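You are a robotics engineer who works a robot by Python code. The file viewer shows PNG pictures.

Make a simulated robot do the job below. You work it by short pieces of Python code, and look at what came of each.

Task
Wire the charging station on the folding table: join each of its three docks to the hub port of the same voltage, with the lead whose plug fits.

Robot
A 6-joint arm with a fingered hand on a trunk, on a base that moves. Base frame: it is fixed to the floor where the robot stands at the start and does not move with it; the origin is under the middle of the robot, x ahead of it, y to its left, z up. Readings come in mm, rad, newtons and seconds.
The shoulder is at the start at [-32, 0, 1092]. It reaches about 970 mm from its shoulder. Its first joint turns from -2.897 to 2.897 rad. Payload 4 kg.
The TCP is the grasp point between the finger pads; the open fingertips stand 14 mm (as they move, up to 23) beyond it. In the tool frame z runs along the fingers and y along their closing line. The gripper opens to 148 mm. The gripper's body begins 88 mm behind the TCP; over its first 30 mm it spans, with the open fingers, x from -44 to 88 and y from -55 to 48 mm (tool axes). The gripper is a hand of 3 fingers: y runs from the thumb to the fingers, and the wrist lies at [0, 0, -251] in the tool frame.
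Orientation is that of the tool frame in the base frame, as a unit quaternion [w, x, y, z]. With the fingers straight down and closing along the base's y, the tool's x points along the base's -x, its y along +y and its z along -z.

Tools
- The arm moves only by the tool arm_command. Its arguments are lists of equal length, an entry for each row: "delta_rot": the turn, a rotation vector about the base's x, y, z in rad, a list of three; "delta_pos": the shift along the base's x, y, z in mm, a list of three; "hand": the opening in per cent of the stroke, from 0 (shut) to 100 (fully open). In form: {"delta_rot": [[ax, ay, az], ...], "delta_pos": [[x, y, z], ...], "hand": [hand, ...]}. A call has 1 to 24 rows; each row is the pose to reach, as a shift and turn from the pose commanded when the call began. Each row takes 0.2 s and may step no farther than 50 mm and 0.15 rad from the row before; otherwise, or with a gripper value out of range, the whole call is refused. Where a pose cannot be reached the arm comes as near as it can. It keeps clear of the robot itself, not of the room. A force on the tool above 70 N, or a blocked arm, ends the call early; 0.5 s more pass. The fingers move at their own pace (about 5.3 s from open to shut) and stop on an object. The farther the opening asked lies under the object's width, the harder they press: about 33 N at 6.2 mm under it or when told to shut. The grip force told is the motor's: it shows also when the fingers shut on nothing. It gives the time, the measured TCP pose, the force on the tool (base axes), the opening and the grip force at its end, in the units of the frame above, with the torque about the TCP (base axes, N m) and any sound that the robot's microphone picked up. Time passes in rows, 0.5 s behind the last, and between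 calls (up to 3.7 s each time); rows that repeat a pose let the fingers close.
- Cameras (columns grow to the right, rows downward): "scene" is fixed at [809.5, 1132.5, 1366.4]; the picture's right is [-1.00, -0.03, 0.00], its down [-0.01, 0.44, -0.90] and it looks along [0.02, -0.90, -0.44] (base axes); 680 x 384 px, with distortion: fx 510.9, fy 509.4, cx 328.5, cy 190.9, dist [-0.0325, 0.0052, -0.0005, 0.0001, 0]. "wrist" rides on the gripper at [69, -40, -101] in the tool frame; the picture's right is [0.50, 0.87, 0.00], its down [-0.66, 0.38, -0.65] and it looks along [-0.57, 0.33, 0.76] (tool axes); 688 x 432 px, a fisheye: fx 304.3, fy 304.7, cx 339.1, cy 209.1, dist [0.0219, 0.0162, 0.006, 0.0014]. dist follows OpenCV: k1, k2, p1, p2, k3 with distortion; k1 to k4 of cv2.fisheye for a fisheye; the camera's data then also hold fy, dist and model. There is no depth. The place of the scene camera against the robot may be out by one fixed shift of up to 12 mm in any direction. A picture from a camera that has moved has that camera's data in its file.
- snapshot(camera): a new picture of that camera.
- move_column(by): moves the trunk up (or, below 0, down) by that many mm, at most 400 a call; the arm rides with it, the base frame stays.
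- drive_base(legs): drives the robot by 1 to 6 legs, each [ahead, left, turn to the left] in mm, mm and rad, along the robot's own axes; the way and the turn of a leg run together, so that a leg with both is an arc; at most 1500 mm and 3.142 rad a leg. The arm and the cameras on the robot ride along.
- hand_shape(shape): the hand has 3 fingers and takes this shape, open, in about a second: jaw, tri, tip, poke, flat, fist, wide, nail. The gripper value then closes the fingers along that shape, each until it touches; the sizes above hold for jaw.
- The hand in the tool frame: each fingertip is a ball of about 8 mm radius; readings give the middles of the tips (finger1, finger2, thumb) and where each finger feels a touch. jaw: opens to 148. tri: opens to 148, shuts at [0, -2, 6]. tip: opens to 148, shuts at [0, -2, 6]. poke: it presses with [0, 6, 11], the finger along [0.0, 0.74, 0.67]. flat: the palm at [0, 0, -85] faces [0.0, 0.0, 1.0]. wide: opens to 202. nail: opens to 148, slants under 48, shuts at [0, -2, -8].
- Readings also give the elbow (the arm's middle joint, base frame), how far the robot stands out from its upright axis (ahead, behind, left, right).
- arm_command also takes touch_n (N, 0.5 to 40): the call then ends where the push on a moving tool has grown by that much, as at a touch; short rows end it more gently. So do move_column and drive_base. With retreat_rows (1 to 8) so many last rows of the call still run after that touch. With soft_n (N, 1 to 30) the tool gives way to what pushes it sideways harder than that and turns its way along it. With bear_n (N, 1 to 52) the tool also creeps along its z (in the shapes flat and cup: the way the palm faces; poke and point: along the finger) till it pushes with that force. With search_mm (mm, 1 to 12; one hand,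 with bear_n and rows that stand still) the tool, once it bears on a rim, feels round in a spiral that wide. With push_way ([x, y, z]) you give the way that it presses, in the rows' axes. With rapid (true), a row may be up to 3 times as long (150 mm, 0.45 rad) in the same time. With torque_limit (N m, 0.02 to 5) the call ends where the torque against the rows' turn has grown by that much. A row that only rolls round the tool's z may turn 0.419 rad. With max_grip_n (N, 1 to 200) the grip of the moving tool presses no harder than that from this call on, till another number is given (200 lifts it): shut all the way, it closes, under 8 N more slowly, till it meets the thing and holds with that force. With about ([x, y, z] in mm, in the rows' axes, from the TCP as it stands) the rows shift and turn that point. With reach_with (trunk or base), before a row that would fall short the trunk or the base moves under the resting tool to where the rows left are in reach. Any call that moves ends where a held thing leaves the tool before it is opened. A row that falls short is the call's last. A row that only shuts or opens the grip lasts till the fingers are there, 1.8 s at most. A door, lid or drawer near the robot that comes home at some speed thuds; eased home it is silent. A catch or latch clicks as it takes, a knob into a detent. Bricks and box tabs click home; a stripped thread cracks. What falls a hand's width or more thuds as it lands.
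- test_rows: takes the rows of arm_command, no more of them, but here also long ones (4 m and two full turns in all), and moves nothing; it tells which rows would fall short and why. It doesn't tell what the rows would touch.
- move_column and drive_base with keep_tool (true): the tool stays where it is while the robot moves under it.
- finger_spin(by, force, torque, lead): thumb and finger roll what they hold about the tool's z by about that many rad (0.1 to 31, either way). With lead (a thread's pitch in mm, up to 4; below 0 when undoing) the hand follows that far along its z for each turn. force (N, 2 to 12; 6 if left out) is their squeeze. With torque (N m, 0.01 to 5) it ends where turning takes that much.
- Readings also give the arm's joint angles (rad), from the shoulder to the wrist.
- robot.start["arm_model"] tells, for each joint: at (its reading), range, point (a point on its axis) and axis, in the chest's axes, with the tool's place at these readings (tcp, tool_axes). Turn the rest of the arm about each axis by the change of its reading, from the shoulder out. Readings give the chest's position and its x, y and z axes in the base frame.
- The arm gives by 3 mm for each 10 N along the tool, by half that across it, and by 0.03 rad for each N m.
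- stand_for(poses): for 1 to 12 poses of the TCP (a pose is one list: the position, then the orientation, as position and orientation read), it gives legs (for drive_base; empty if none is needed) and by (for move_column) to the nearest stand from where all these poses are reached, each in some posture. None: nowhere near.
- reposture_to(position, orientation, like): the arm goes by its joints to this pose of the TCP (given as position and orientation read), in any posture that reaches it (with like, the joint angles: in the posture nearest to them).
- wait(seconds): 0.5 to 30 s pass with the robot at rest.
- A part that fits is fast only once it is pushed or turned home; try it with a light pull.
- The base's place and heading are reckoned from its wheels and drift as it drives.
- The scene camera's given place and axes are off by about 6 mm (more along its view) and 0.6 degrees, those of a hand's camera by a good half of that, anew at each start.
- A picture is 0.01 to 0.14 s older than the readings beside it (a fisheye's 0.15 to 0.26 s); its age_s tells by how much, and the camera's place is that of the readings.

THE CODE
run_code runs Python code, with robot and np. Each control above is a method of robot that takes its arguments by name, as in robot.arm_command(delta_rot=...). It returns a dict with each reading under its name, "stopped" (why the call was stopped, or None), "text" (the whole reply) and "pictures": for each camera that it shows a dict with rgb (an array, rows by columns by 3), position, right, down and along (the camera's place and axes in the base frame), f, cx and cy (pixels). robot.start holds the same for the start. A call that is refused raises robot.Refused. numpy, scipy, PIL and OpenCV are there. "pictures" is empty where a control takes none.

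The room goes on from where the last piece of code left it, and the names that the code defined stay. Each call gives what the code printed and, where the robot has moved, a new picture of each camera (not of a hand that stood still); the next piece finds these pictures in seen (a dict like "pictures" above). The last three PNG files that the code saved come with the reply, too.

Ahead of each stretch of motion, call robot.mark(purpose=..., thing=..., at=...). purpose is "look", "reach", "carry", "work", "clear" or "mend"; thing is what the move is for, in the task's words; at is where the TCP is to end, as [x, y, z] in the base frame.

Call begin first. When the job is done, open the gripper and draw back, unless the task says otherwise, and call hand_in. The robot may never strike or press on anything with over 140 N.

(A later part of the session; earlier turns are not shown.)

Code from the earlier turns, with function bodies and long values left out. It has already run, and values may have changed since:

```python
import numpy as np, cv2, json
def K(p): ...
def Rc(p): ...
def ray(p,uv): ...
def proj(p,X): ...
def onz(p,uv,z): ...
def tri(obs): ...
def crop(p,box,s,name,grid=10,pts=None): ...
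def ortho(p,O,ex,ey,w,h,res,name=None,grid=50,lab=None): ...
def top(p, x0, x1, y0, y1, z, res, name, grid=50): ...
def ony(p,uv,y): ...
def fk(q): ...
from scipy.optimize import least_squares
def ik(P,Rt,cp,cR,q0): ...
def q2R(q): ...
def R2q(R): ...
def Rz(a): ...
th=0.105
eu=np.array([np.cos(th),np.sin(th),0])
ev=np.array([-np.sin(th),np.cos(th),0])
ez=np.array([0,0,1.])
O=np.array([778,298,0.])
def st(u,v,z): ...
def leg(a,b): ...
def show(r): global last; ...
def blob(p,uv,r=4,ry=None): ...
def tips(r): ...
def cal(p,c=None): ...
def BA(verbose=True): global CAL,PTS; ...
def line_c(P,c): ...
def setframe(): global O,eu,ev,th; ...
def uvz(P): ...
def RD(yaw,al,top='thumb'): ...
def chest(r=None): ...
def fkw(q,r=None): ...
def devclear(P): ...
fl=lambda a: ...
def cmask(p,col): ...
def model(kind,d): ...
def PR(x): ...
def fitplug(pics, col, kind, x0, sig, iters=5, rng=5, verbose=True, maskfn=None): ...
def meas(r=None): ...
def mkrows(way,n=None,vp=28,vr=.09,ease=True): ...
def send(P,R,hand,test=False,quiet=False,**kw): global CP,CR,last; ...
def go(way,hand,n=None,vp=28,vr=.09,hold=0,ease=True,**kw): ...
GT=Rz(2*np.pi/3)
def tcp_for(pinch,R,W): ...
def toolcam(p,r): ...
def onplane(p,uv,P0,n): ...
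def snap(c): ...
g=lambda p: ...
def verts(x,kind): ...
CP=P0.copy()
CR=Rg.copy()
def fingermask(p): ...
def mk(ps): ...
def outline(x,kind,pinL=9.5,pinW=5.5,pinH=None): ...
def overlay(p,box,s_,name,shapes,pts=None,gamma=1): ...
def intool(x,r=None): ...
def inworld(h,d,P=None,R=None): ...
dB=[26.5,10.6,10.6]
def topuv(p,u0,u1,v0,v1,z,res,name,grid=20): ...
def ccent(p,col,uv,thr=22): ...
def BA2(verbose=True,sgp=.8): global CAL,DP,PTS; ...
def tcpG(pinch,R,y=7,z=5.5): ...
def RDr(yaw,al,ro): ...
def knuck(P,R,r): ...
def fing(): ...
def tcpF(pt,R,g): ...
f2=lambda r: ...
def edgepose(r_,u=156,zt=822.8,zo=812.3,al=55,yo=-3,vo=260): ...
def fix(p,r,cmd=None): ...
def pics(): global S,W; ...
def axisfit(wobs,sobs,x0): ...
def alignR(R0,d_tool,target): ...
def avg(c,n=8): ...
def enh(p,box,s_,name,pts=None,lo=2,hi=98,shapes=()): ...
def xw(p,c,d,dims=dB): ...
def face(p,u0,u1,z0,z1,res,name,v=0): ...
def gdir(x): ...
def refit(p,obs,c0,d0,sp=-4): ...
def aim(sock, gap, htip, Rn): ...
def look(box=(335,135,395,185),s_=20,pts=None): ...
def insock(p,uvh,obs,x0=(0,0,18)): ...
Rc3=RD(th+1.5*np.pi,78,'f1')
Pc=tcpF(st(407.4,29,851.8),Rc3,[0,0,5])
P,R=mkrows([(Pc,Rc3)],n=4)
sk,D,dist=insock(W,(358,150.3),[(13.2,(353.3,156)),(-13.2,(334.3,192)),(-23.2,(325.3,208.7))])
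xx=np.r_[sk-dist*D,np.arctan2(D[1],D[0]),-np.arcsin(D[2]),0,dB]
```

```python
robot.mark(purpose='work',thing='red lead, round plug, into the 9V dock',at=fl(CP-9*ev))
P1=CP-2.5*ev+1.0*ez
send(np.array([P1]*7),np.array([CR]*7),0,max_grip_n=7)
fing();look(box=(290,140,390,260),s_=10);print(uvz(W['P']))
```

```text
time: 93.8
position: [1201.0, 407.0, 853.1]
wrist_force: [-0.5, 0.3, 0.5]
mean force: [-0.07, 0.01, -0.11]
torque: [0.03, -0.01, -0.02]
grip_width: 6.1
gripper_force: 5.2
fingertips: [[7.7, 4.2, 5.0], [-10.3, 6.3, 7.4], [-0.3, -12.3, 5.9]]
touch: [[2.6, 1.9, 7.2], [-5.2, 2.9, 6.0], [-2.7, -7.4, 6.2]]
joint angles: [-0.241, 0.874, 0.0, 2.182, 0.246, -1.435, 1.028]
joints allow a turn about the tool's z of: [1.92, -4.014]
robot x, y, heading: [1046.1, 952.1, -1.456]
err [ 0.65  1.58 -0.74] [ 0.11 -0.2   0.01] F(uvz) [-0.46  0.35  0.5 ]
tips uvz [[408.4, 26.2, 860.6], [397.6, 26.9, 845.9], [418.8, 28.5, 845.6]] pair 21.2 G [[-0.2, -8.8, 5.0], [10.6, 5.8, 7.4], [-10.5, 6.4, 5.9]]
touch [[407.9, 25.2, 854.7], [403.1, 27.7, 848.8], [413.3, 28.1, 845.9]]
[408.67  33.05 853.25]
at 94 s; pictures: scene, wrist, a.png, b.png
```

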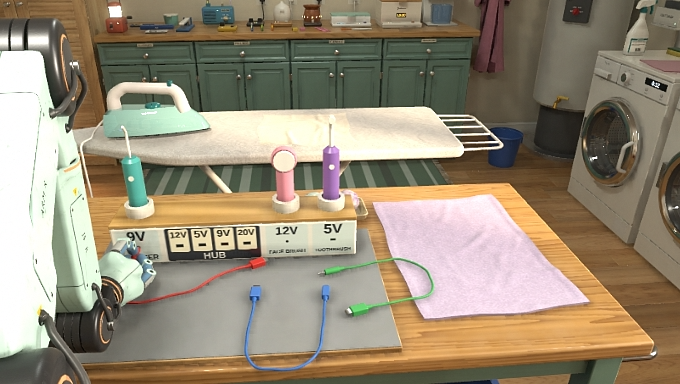

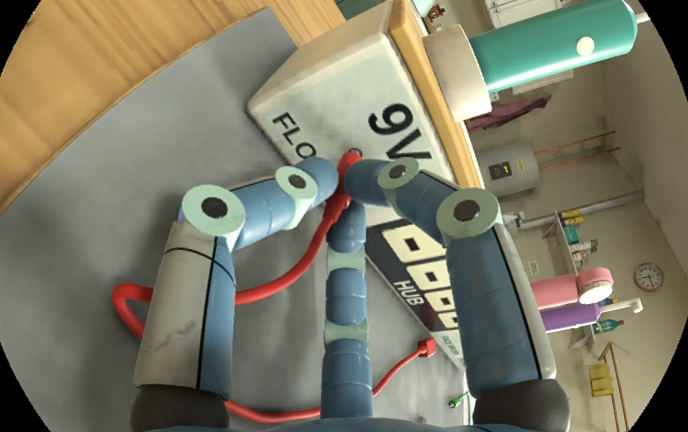

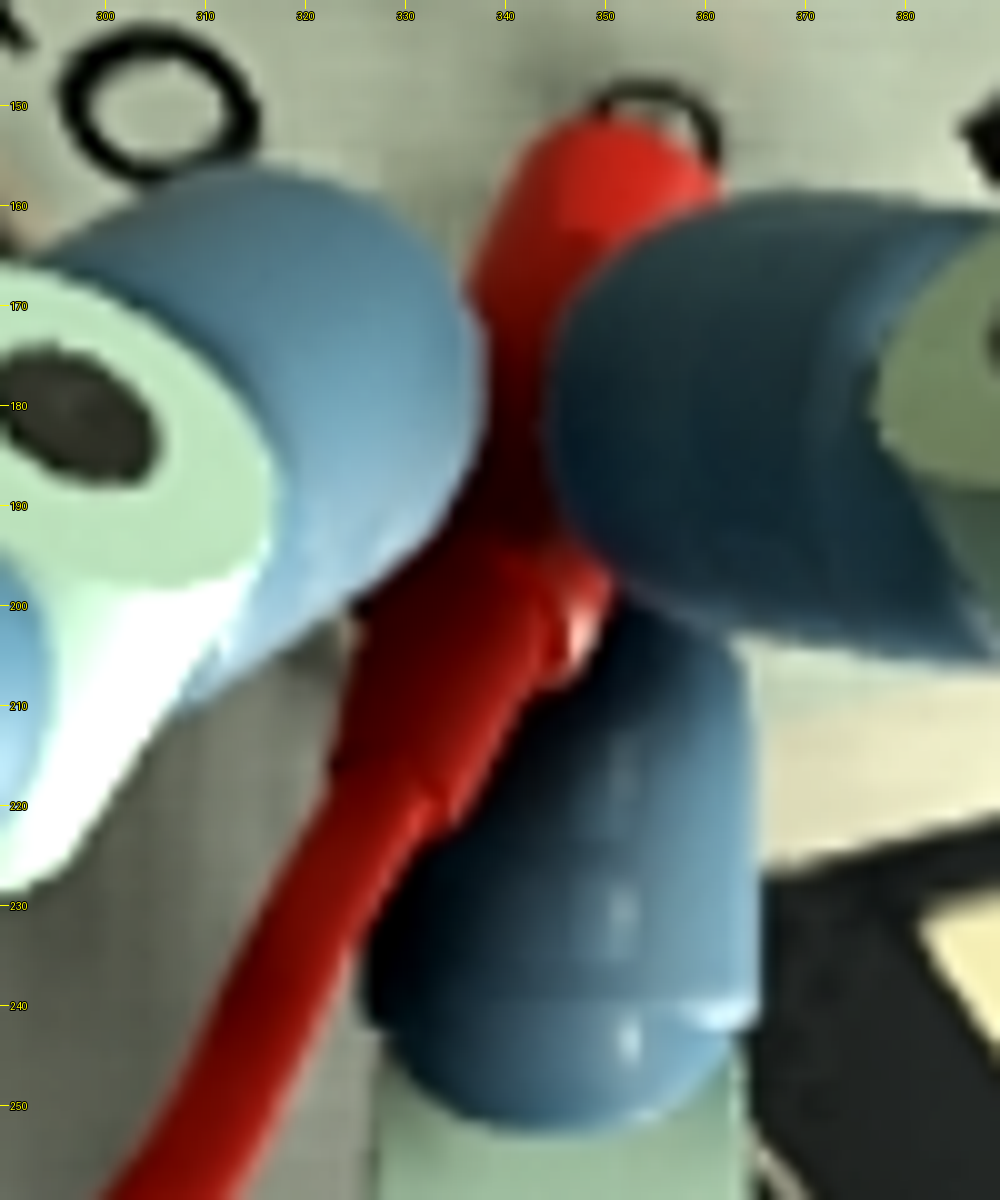

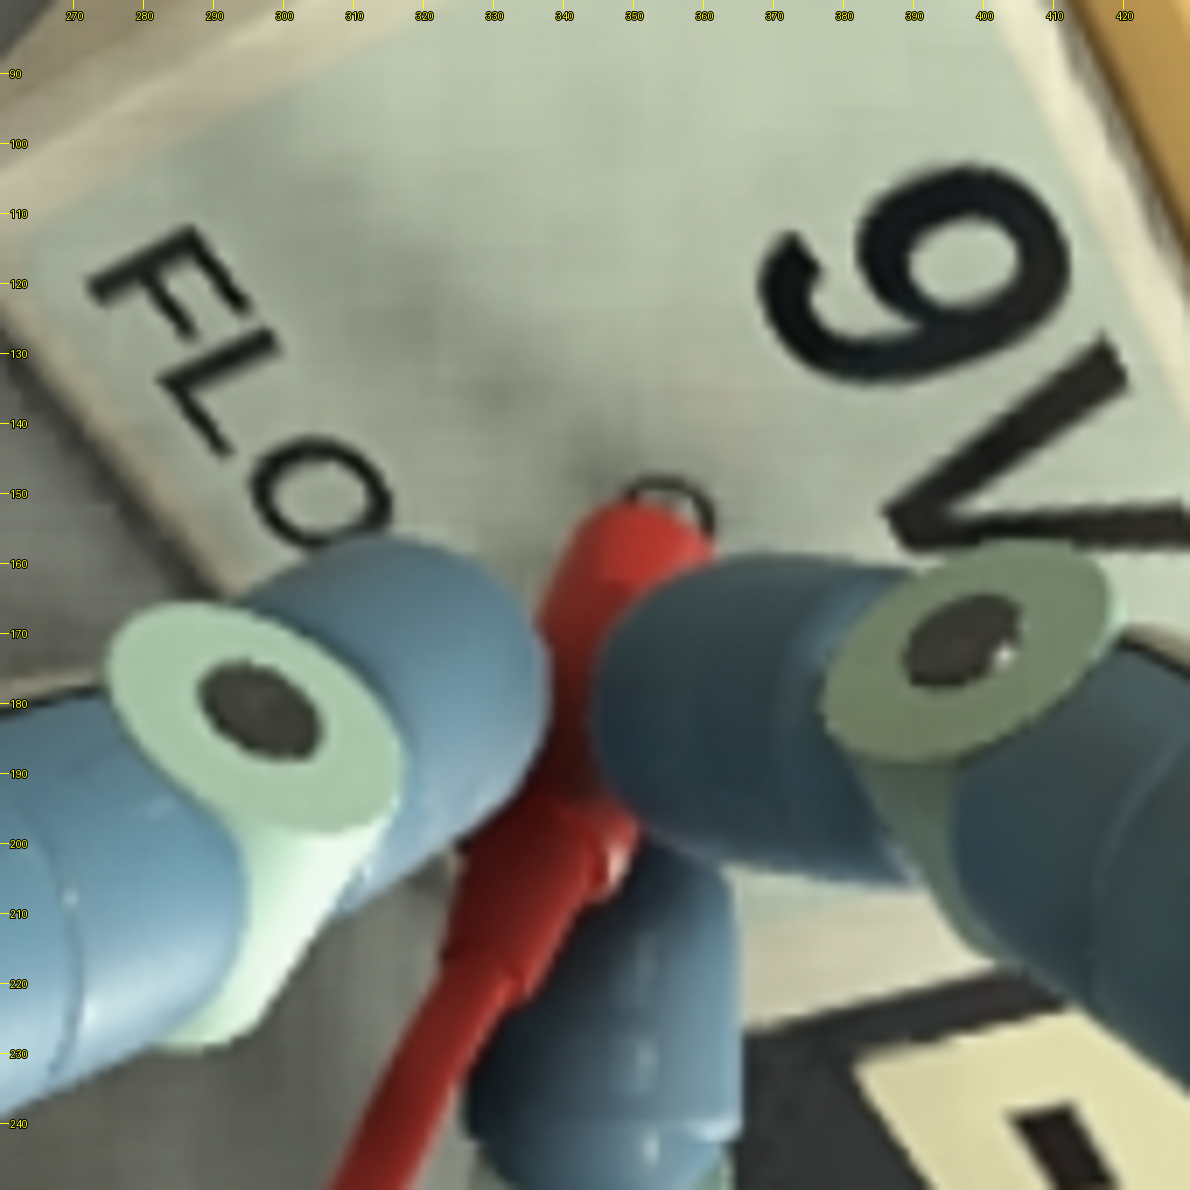

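```python
sk,D,dist=insock(W,(355,153.3),[(13.2,(350.3,160.7)),(-13.2,(336.3,201)),(-23.2,(328.7,218.7))])
go([(CP-10*ev+.5*ez,CR)],0,n=8,ease=False,touch_n=12,max_grip_n=12)
fing();look(box=(290,140,390,260),s_=10);print(uvz(W['P']))
```

```text
sock [407.95  -0.   852.54] yaw,pitch(up) [-1.65  5.75] centre dist 19.5 [ 2.2  0.8 -0.5 -0.3  0.1  0.2 -0.5] centre [408.51  19.4  850.59]
time: 96.1
position: [1201.9, 402.5, 853.5]
wrist_force: [-0.8, 5.1, 1.8]
torque: [0.03, -0.01, -0.03]
grip_width: 6.8
gripper_force: 12.1
fingertips: [[7.3, 3.1, 4.8], [-9.6, 7.1, 5.9], [0.2, -10.8, 4.9]]
touch: [[2.1, 2.4, 6.4], [-5.7, 3.0, 6.6], [-2.3, -7.0, 5.1]]
joint angles: [-0.237, 0.873, 0.0, 2.171, 0.244, -1.422, 1.025]
joints allow a turn about the tool's z of: [1.92, -4.014]
robot x, y, heading: [1046.1, 952.0, -1.456]
stopped in row 8: the force on the tool changed by as much as was asked; the commanded pose now lies on the row's line, as far along as the tool got
err [ 0.42  7.01 -0.84] [ 0.25 -0.06  0.11] F(uvz) [-0.22  5.16  1.8 ]
tips uvz [[409.6, 22.0, 860.2], [397.7, 23.5, 847.6], [418.1, 24.6, 847.4]] pair 20.4 G [[-1.0, -7.9, 4.8], [10.9, 4.8, 5.9], [-9.5, 5.2, 4.9]]
touch [[407.6, 21.4, 855.1], [403.2, 22.6, 848.7], [413.5, 24.5, 847.1]]
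[408.76  28.35 853.5 ]
at 96 s; pictures: scene, wrist, a.png, b.png
```

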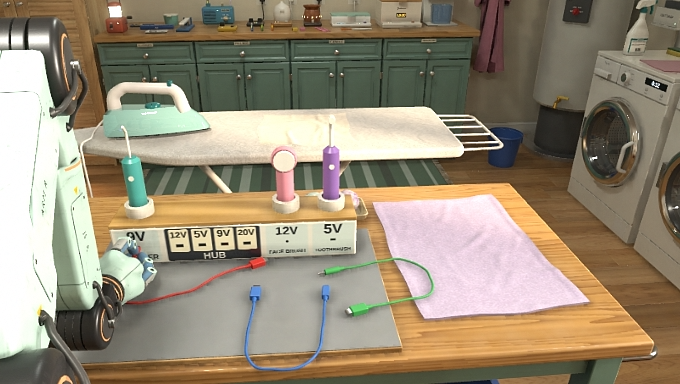

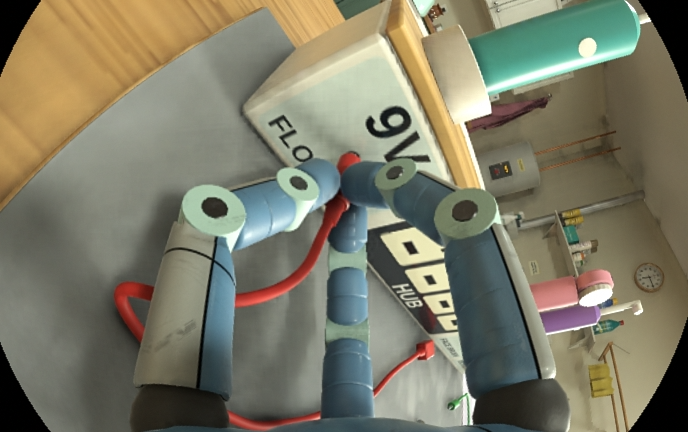

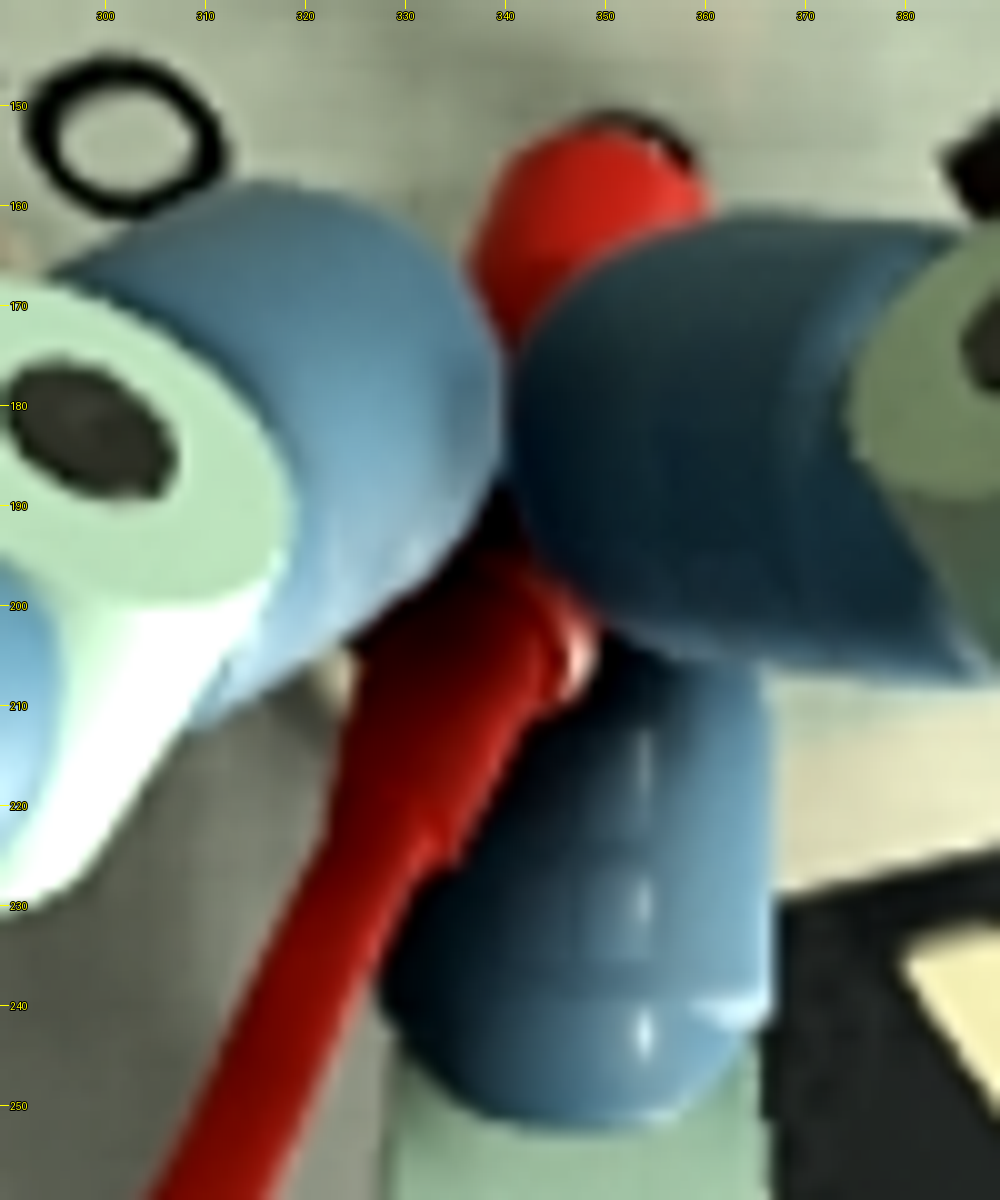

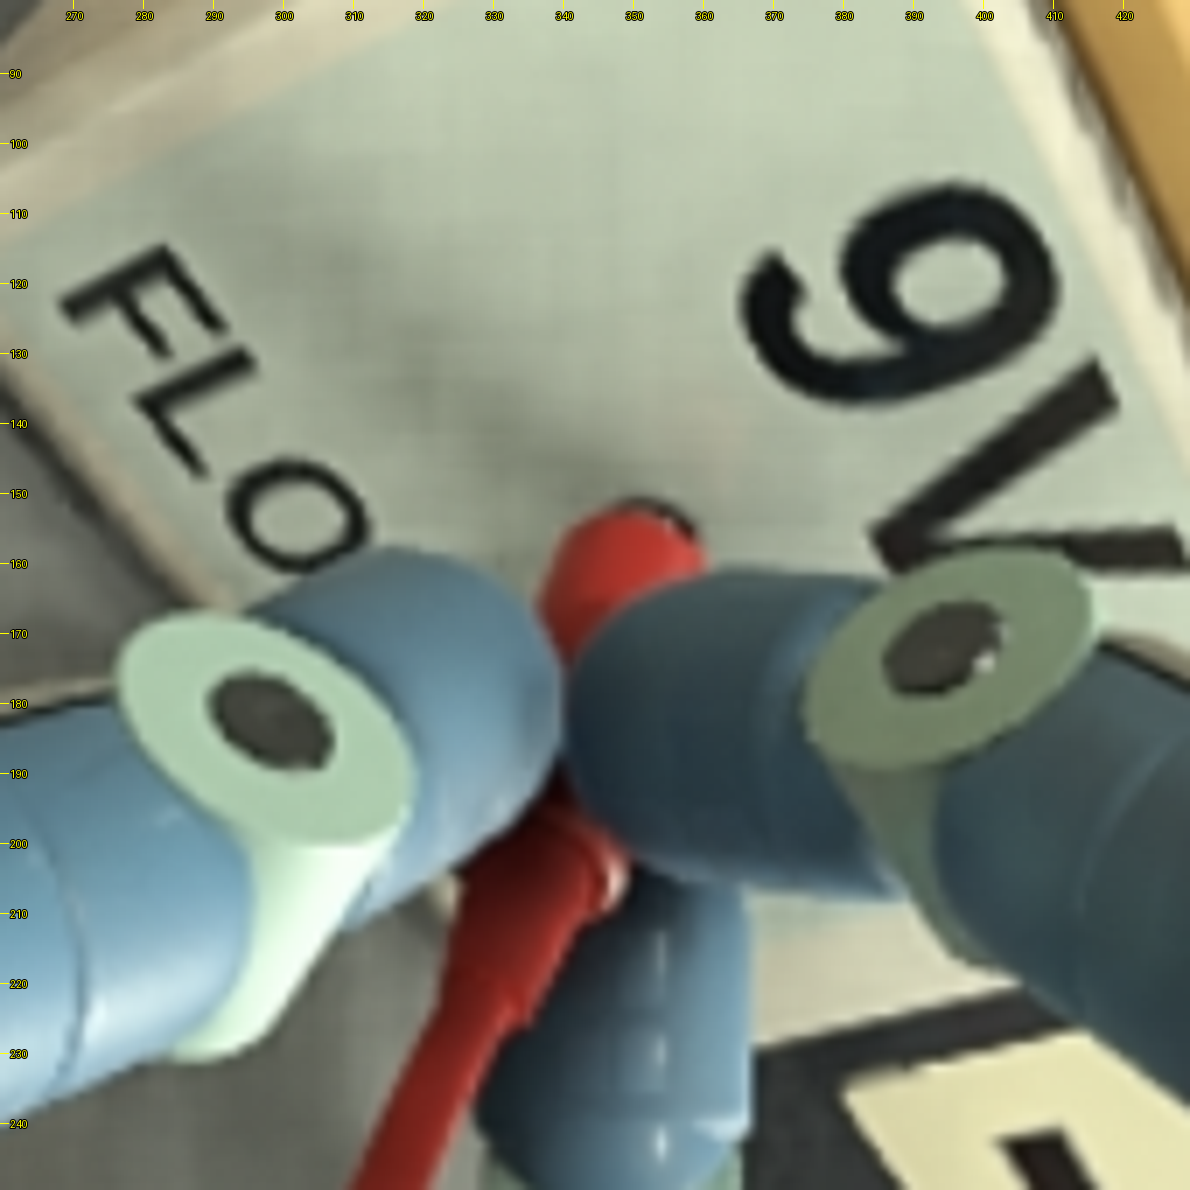

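```python
sk,D,dist=insock(W,(352.2,156.2),[(13.2,(349.3,161.8)),(-13.2,(336,204)),(-23.2,(328.5,222))])
xx=np.r_[sk-dist*D,np.arctan2(D[1],D[0]),-np.arcsin(D[2]),0,dB]
x0=np.r_[sk+13.2*ev,th-np.pi/2,0,0,dB];x1=np.r_[sk+17.7*ev,th-np.pi/2,0,0,dB]
enh(W,(310,140,380,235),12,'b.png',shapes=[verts(x0,'cyl'),verts(x1,'cyl')],pts=[sk+(17.7+23.2)*ev]);print(last['text'])
```

```text
sock [409.84   0.   852.93] yaw,pitch(up) [-0.45  4.32] centre dist 17.7 [ 1.1  0.5 -0.7 -0.8  0.4  0.6 -0.1] centre [409.98  17.64 851.6 ]
time: 96.1
position: [1201.9, 402.5, 853.5]
orientation: [0.524, 0.695, -0.35, 0.345]
wrist_force: [-0.8, 5.1, 1.8]
torque: [0.03, -0.01, -0.03]
grip_width: 6.8
gripper_force: 12.1
shape: jaw
fingertips: [[7.3, 3.1, 4.8], [-9.6, 7.1, 5.9], [0.2, -10.8, 4.9]]
touch: [[2.1, 2.4, 6.4], [-5.7, 3.0, 6.6], [-2.3, -7.0, 5.1]]
joint angles: [-0.237, 0.873, 0.0, 2.171, 0.244, -1.422, 1.025]
elbow: [1154.0, 657.5, 1253.6]
joints allow a turn about the tool's z of: [1.92, -4.014]
trunk travel left (down, up): [-244.0, 72.0]
robot x, y, heading: [1046.1, 952.0, -1.456]
stands out: [577.0, 296.0, 364.0, 260.0]
chest position: [1040.0, 1008.9, 1096.7]
chest axes: [[0.1149, -0.9808, -0.1574], [0.9932, 0.1163, 0.0], [0.0183, -0.1563, 0.9875]]
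stopped in row 8: the force on the tool changed by as much as was asked; the commanded pose now lies on the row's line, as far along as the tool got
at 96 s; pictures: b.png
```

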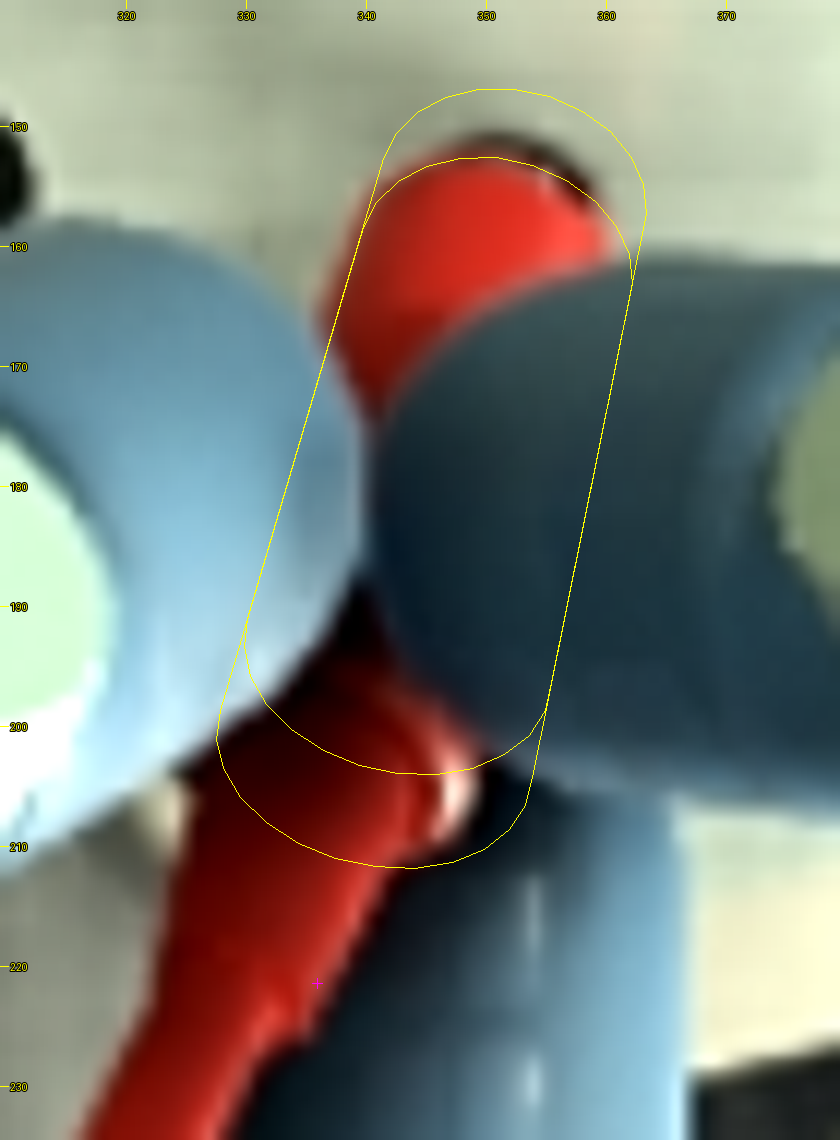

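```python
print(last['text'])
pics()
crop(W,(0,0,688,432),2,'a.png')
crop(S,(0,100,400,384),3,'b.png')
```

```text
time: 96.1
position: [1201.9, 402.5, 853.5]
orientation: [0.524, 0.695, -0.35, 0.345]
wrist_force: [-0.8, 5.1, 1.8]
torque: [0.03, -0.01, -0.03]
grip_width: 6.8
gripper_force: 12.1
shape: jaw
fingertips: [[7.3, 3.1, 4.8], [-9.6, 7.1, 5.9], [0.2, -10.8, 4.9]]
touch: [[2.1, 2.4, 6.4], [-5.7, 3.0, 6.6], [-2.3, -7.0, 5.1]]
joint angles: [-0.237, 0.873, 0.0, 2.171, 0.244, -1.422, 1.025]
elbow: [1154.0, 657.5, 1253.6]
joints allow a turn about the tool's z of: [1.92, -4.014]
trunk travel left (down, up): [-244.0, 72.0]
robot x, y, heading: [1046.1, 952.0, -1.456]
stands out: [577.0, 296.0, 364.0, 260.0]
chest position: [1040.0, 1008.9, 1096.7]
chest axes: [[0.1149, -0.9808, -0.1574], [0.9932, 0.1163, 0.0], [0.0183, -0.1563, 0.9875]]
stopped in row 8: the force on the tool changed by as much as was asked; the commanded pose now lies on the row's line, as far along as the tool got
at 96 s; pictures: a.png, b.png
```

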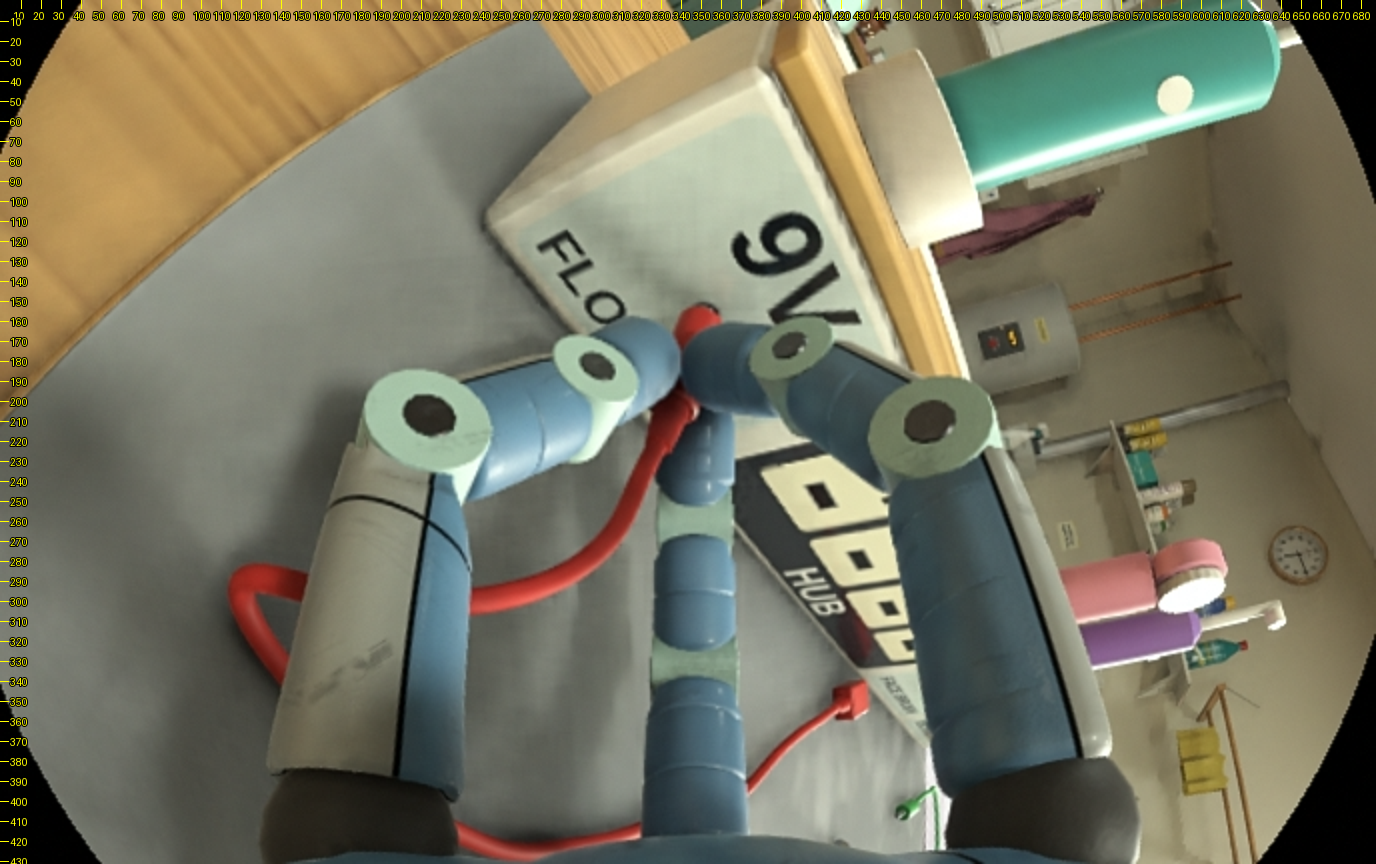

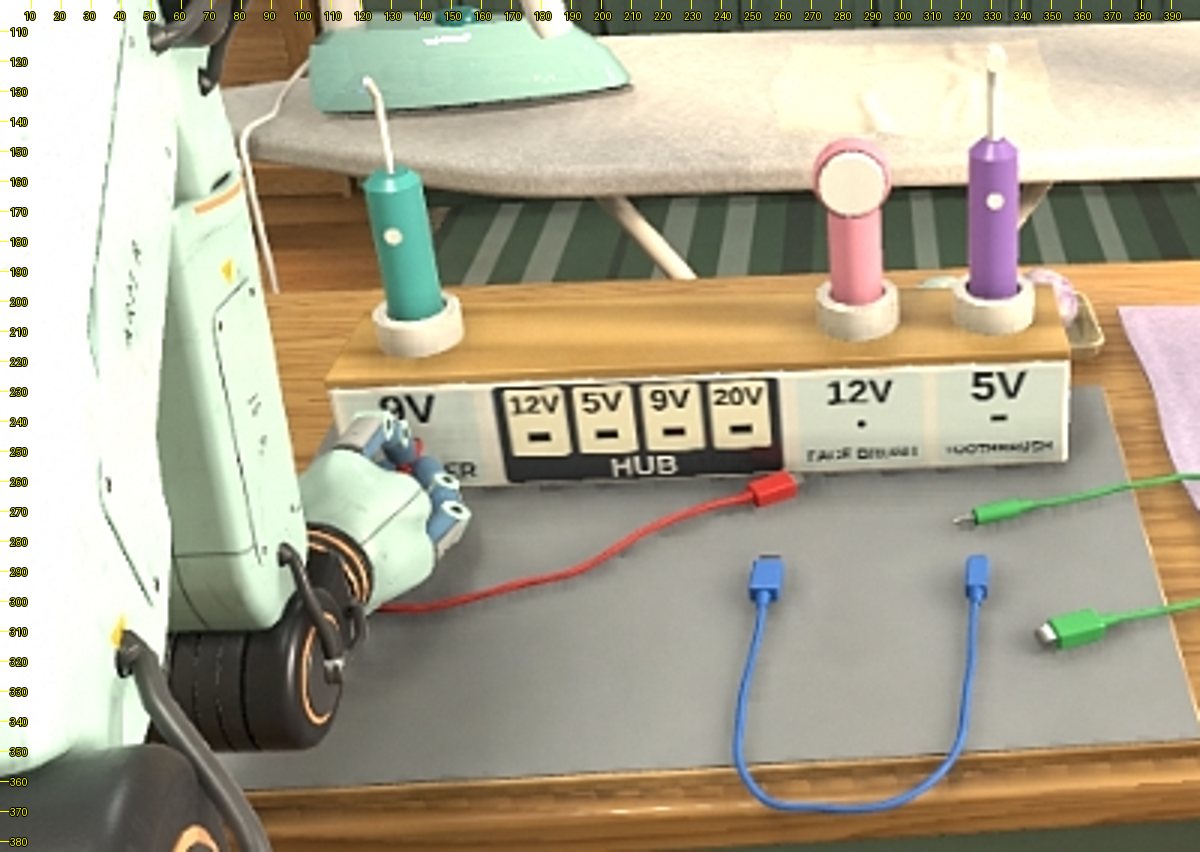

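```python
print(CP,uvz(CP),GT)
```

```text
[1201.9  402.5  853.5] [408.61  28.31 853.5 ] [[-0.5  -0.87  0.  ]
 [ 0.87 -0.5   0.  ]
 [ 0.    0.    1.  ]]
at 96 s; pictures: none, as the robot has not moved
```

```python
look()
```

```text
at 96 s; pictures: a.png, b.png
```

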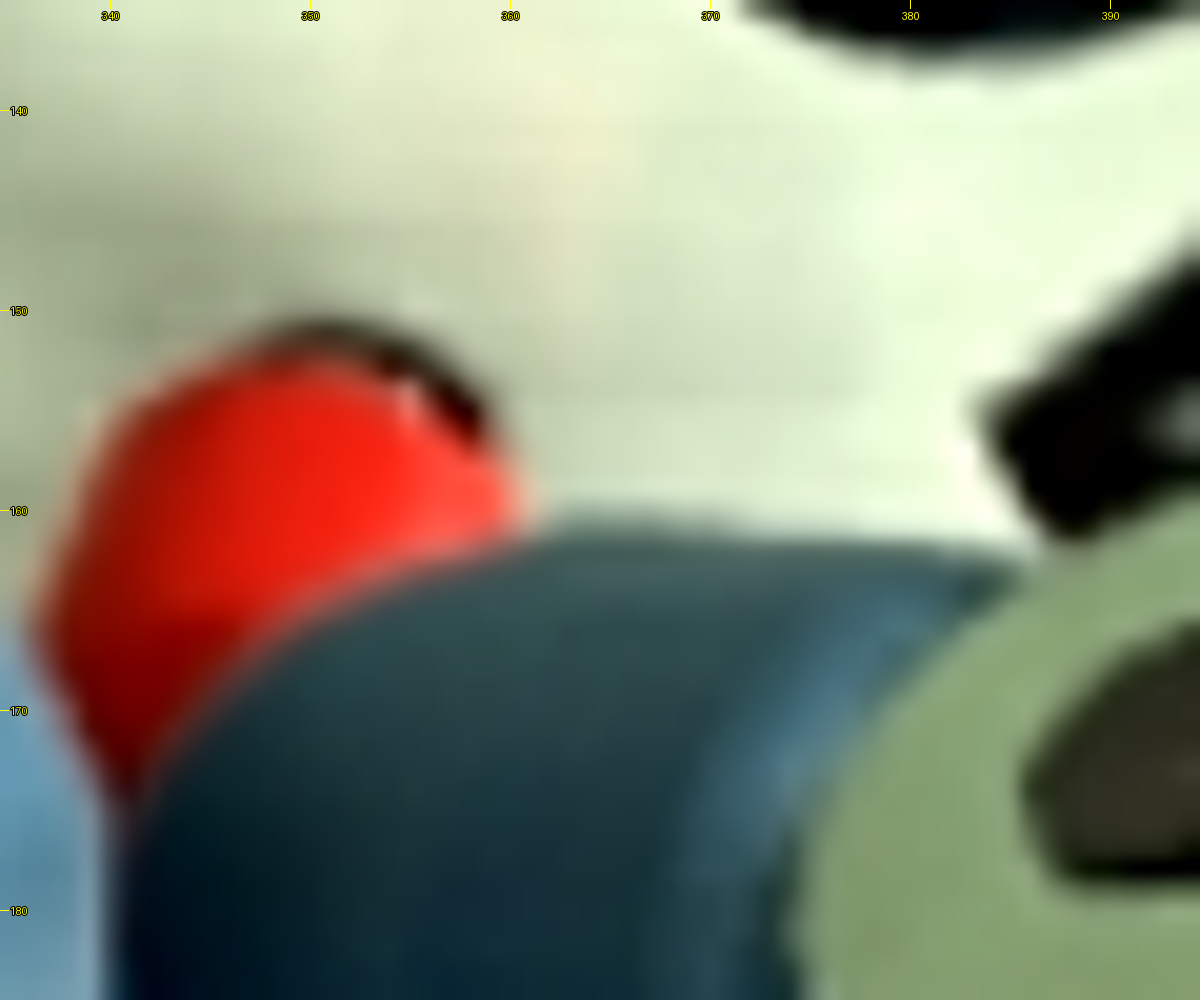

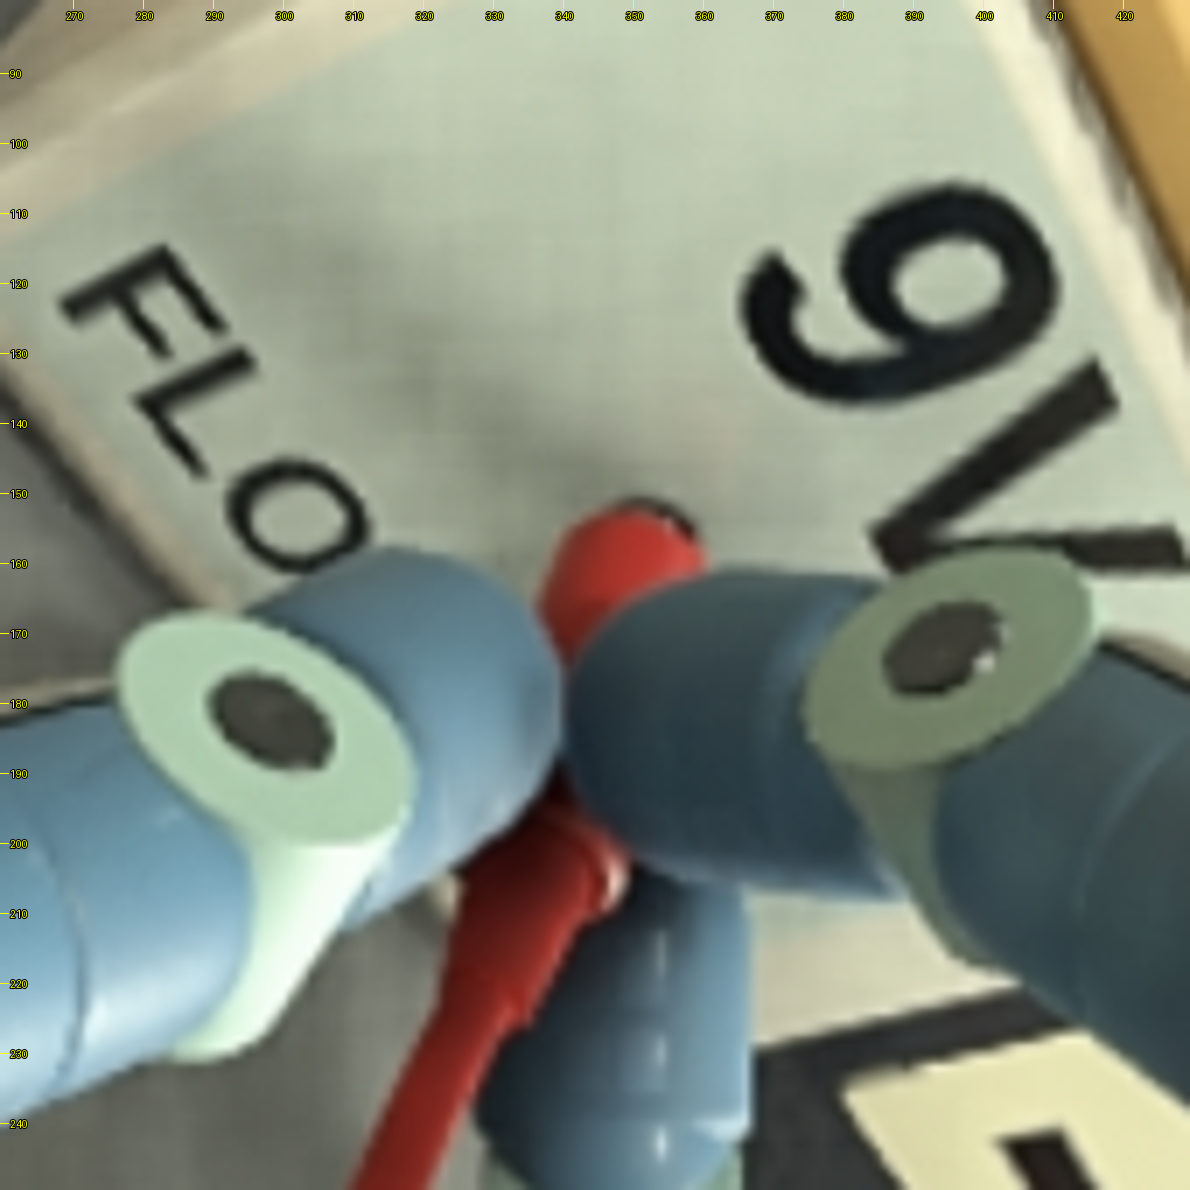

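```python
P0=CP.copy();R0=CR.copy()
Pe=P0+1.7*ez-10*ev
robot.mark(purpose='work',thing='red lead round plug into the 9V flosser dock',at=fl(Pe))
r=go([(P0+1.7*ez-1.5*ev,R0),(Pe,R0)],0,n=10,ease=False,touch_n=17,max_grip_n=16)
fing();print(uvz(meas()[0]));look()
```

```text
time: 98.5
position: [1204.7, 393.8, 856.6]
wrist_force: [3.0, 3.3, 2.4]
torque: [0.02, 0.0, 0.03]
grip_width: 4.8
gripper_force: 15.6
fingertips: [[5.2, -1.7, 1.8], [1.3, 6.6, 1.6], [0.6, -9.2, 5.3]]
joint angles: [-0.234, 0.867, 0.0, 2.145, 0.239, -1.395, 1.019]
joints allow a turn about the tool's z of: [1.92, -4.014]
robot x, y, heading: [1046.2, 952.1, -1.456]
err [1.67 1.24 1.4 ] [-0.22 -0.16  0.04] F(uvz) [3.35 2.94 2.4 ]
tips uvz [[414.5, 16.8, 859.8], [405.3, 16.9, 860.6], [418.7, 15.0, 851.5]] pair 16.2 G [[-4.1, -3.7, 1.8], [5.1, -4.4, 1.6], [-8.3, 4.1, 5.3]]
[410.4   19.35 856.6 ]
at 99 s; pictures: scene, wrist, a.png, b.png
```

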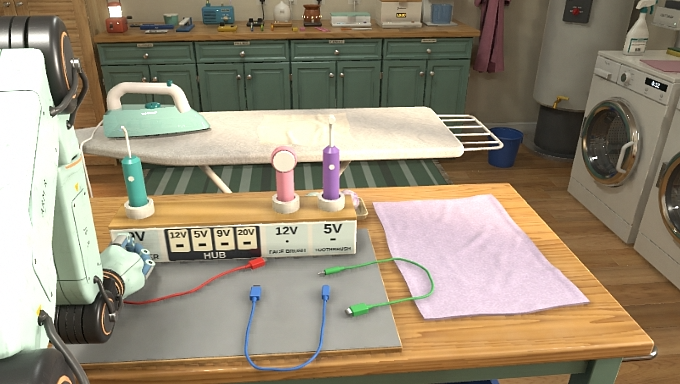

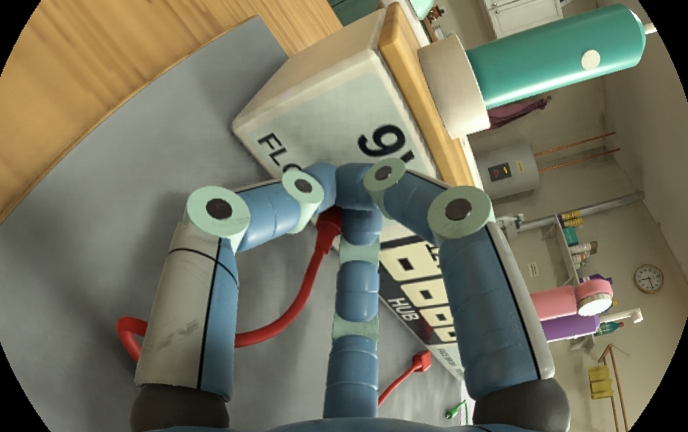

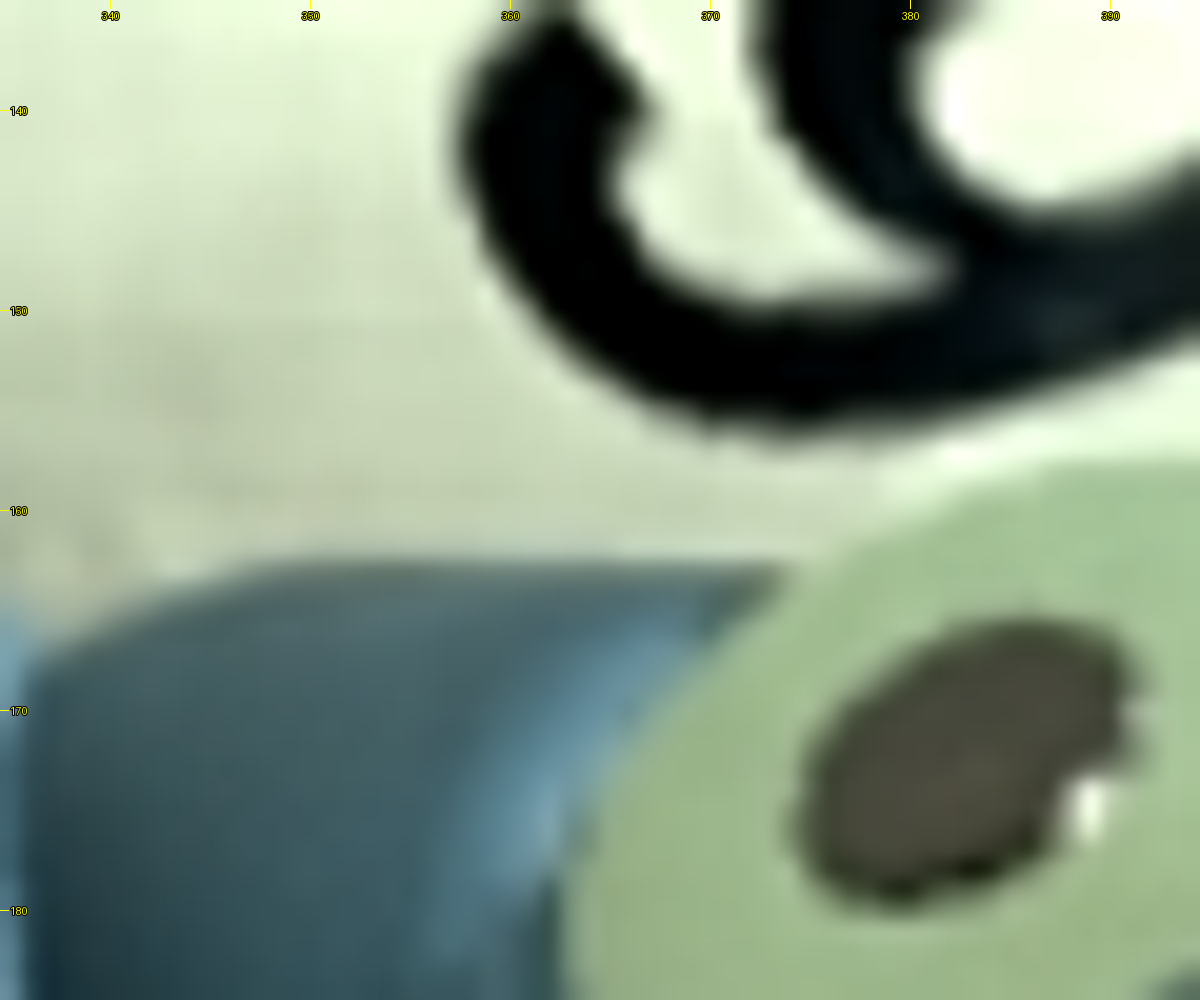

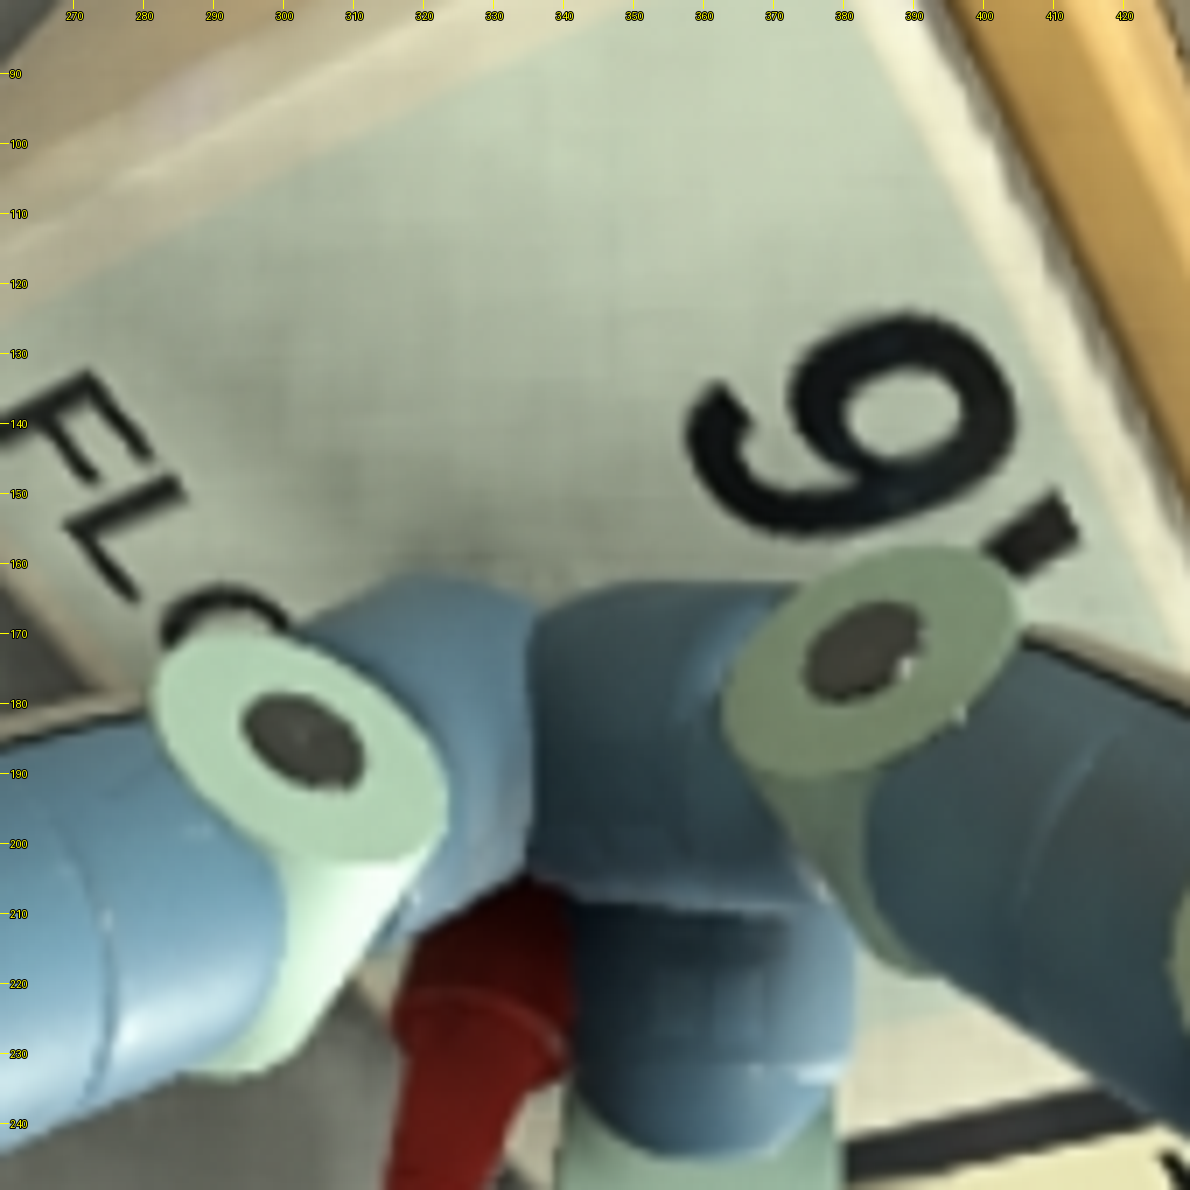

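```python
print(last['text'])
crop(W,(240,140,430,330),6,'a.png',10)
S['rgb']=avg('scene')['rgb'];crop(S,(100,220,190,300),12,'b.png')
for uv in [(328,229),(323,246)]:
    for v in (26.5,31,36.5,41): print(uv,v,uvz(onplane(cal(W),uv,O+v*ev,ev)))
```

```text
time: 98.5
position: [1204.7, 393.8, 856.6]
orientation: [0.525, 0.694, -0.35, 0.347]
wrist_force: [3.0, 3.3, 2.4]
torque: [0.02, 0.0, 0.03]
grip_width: 4.8
gripper_force: 15.6
shape: jaw
fingertips: [[5.2, -1.7, 1.8], [1.3, 6.6, 1.6], [0.6, -9.2, 5.3]]
joint angles: [-0.234, 0.867, 0.0, 2.145, 0.239, -1.395, 1.019]
elbow: [1153.7, 659.3, 1254.6]
joints allow a turn about the tool's z of: [1.92, -4.014]
trunk travel left (down, up): [-244.0, 72.0]
robot x, y, heading: [1046.2, 952.1, -1.456]
stands out: [586.0, 296.0, 365.0, 260.0]
chest position: [1040.3, 1008.9, 1096.7]
chest axes: [[0.115, -0.9808, -0.1575], [0.9932, 0.1165, -0.0003], [0.0186, -0.1564, 0.9875]]
(328, 229) 26.5 [403.3   26.5  846.98]
(328, 229) 31 [407.58  31.   850.81]
(328, 229) 36.5 [412.81  36.5  855.48]
(328, 229) 41 [417.09  41.   859.31]
(323, 246) 26.5 [393.84  26.5  838.22]
(323, 246) 31 [398.66  31.   842.55]
(323, 246) 36.5 [404.56  36.5  847.84]
(323, 246) 41 [409.38  41.   852.17]
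at 99 s; pictures: a.png, b.png
```

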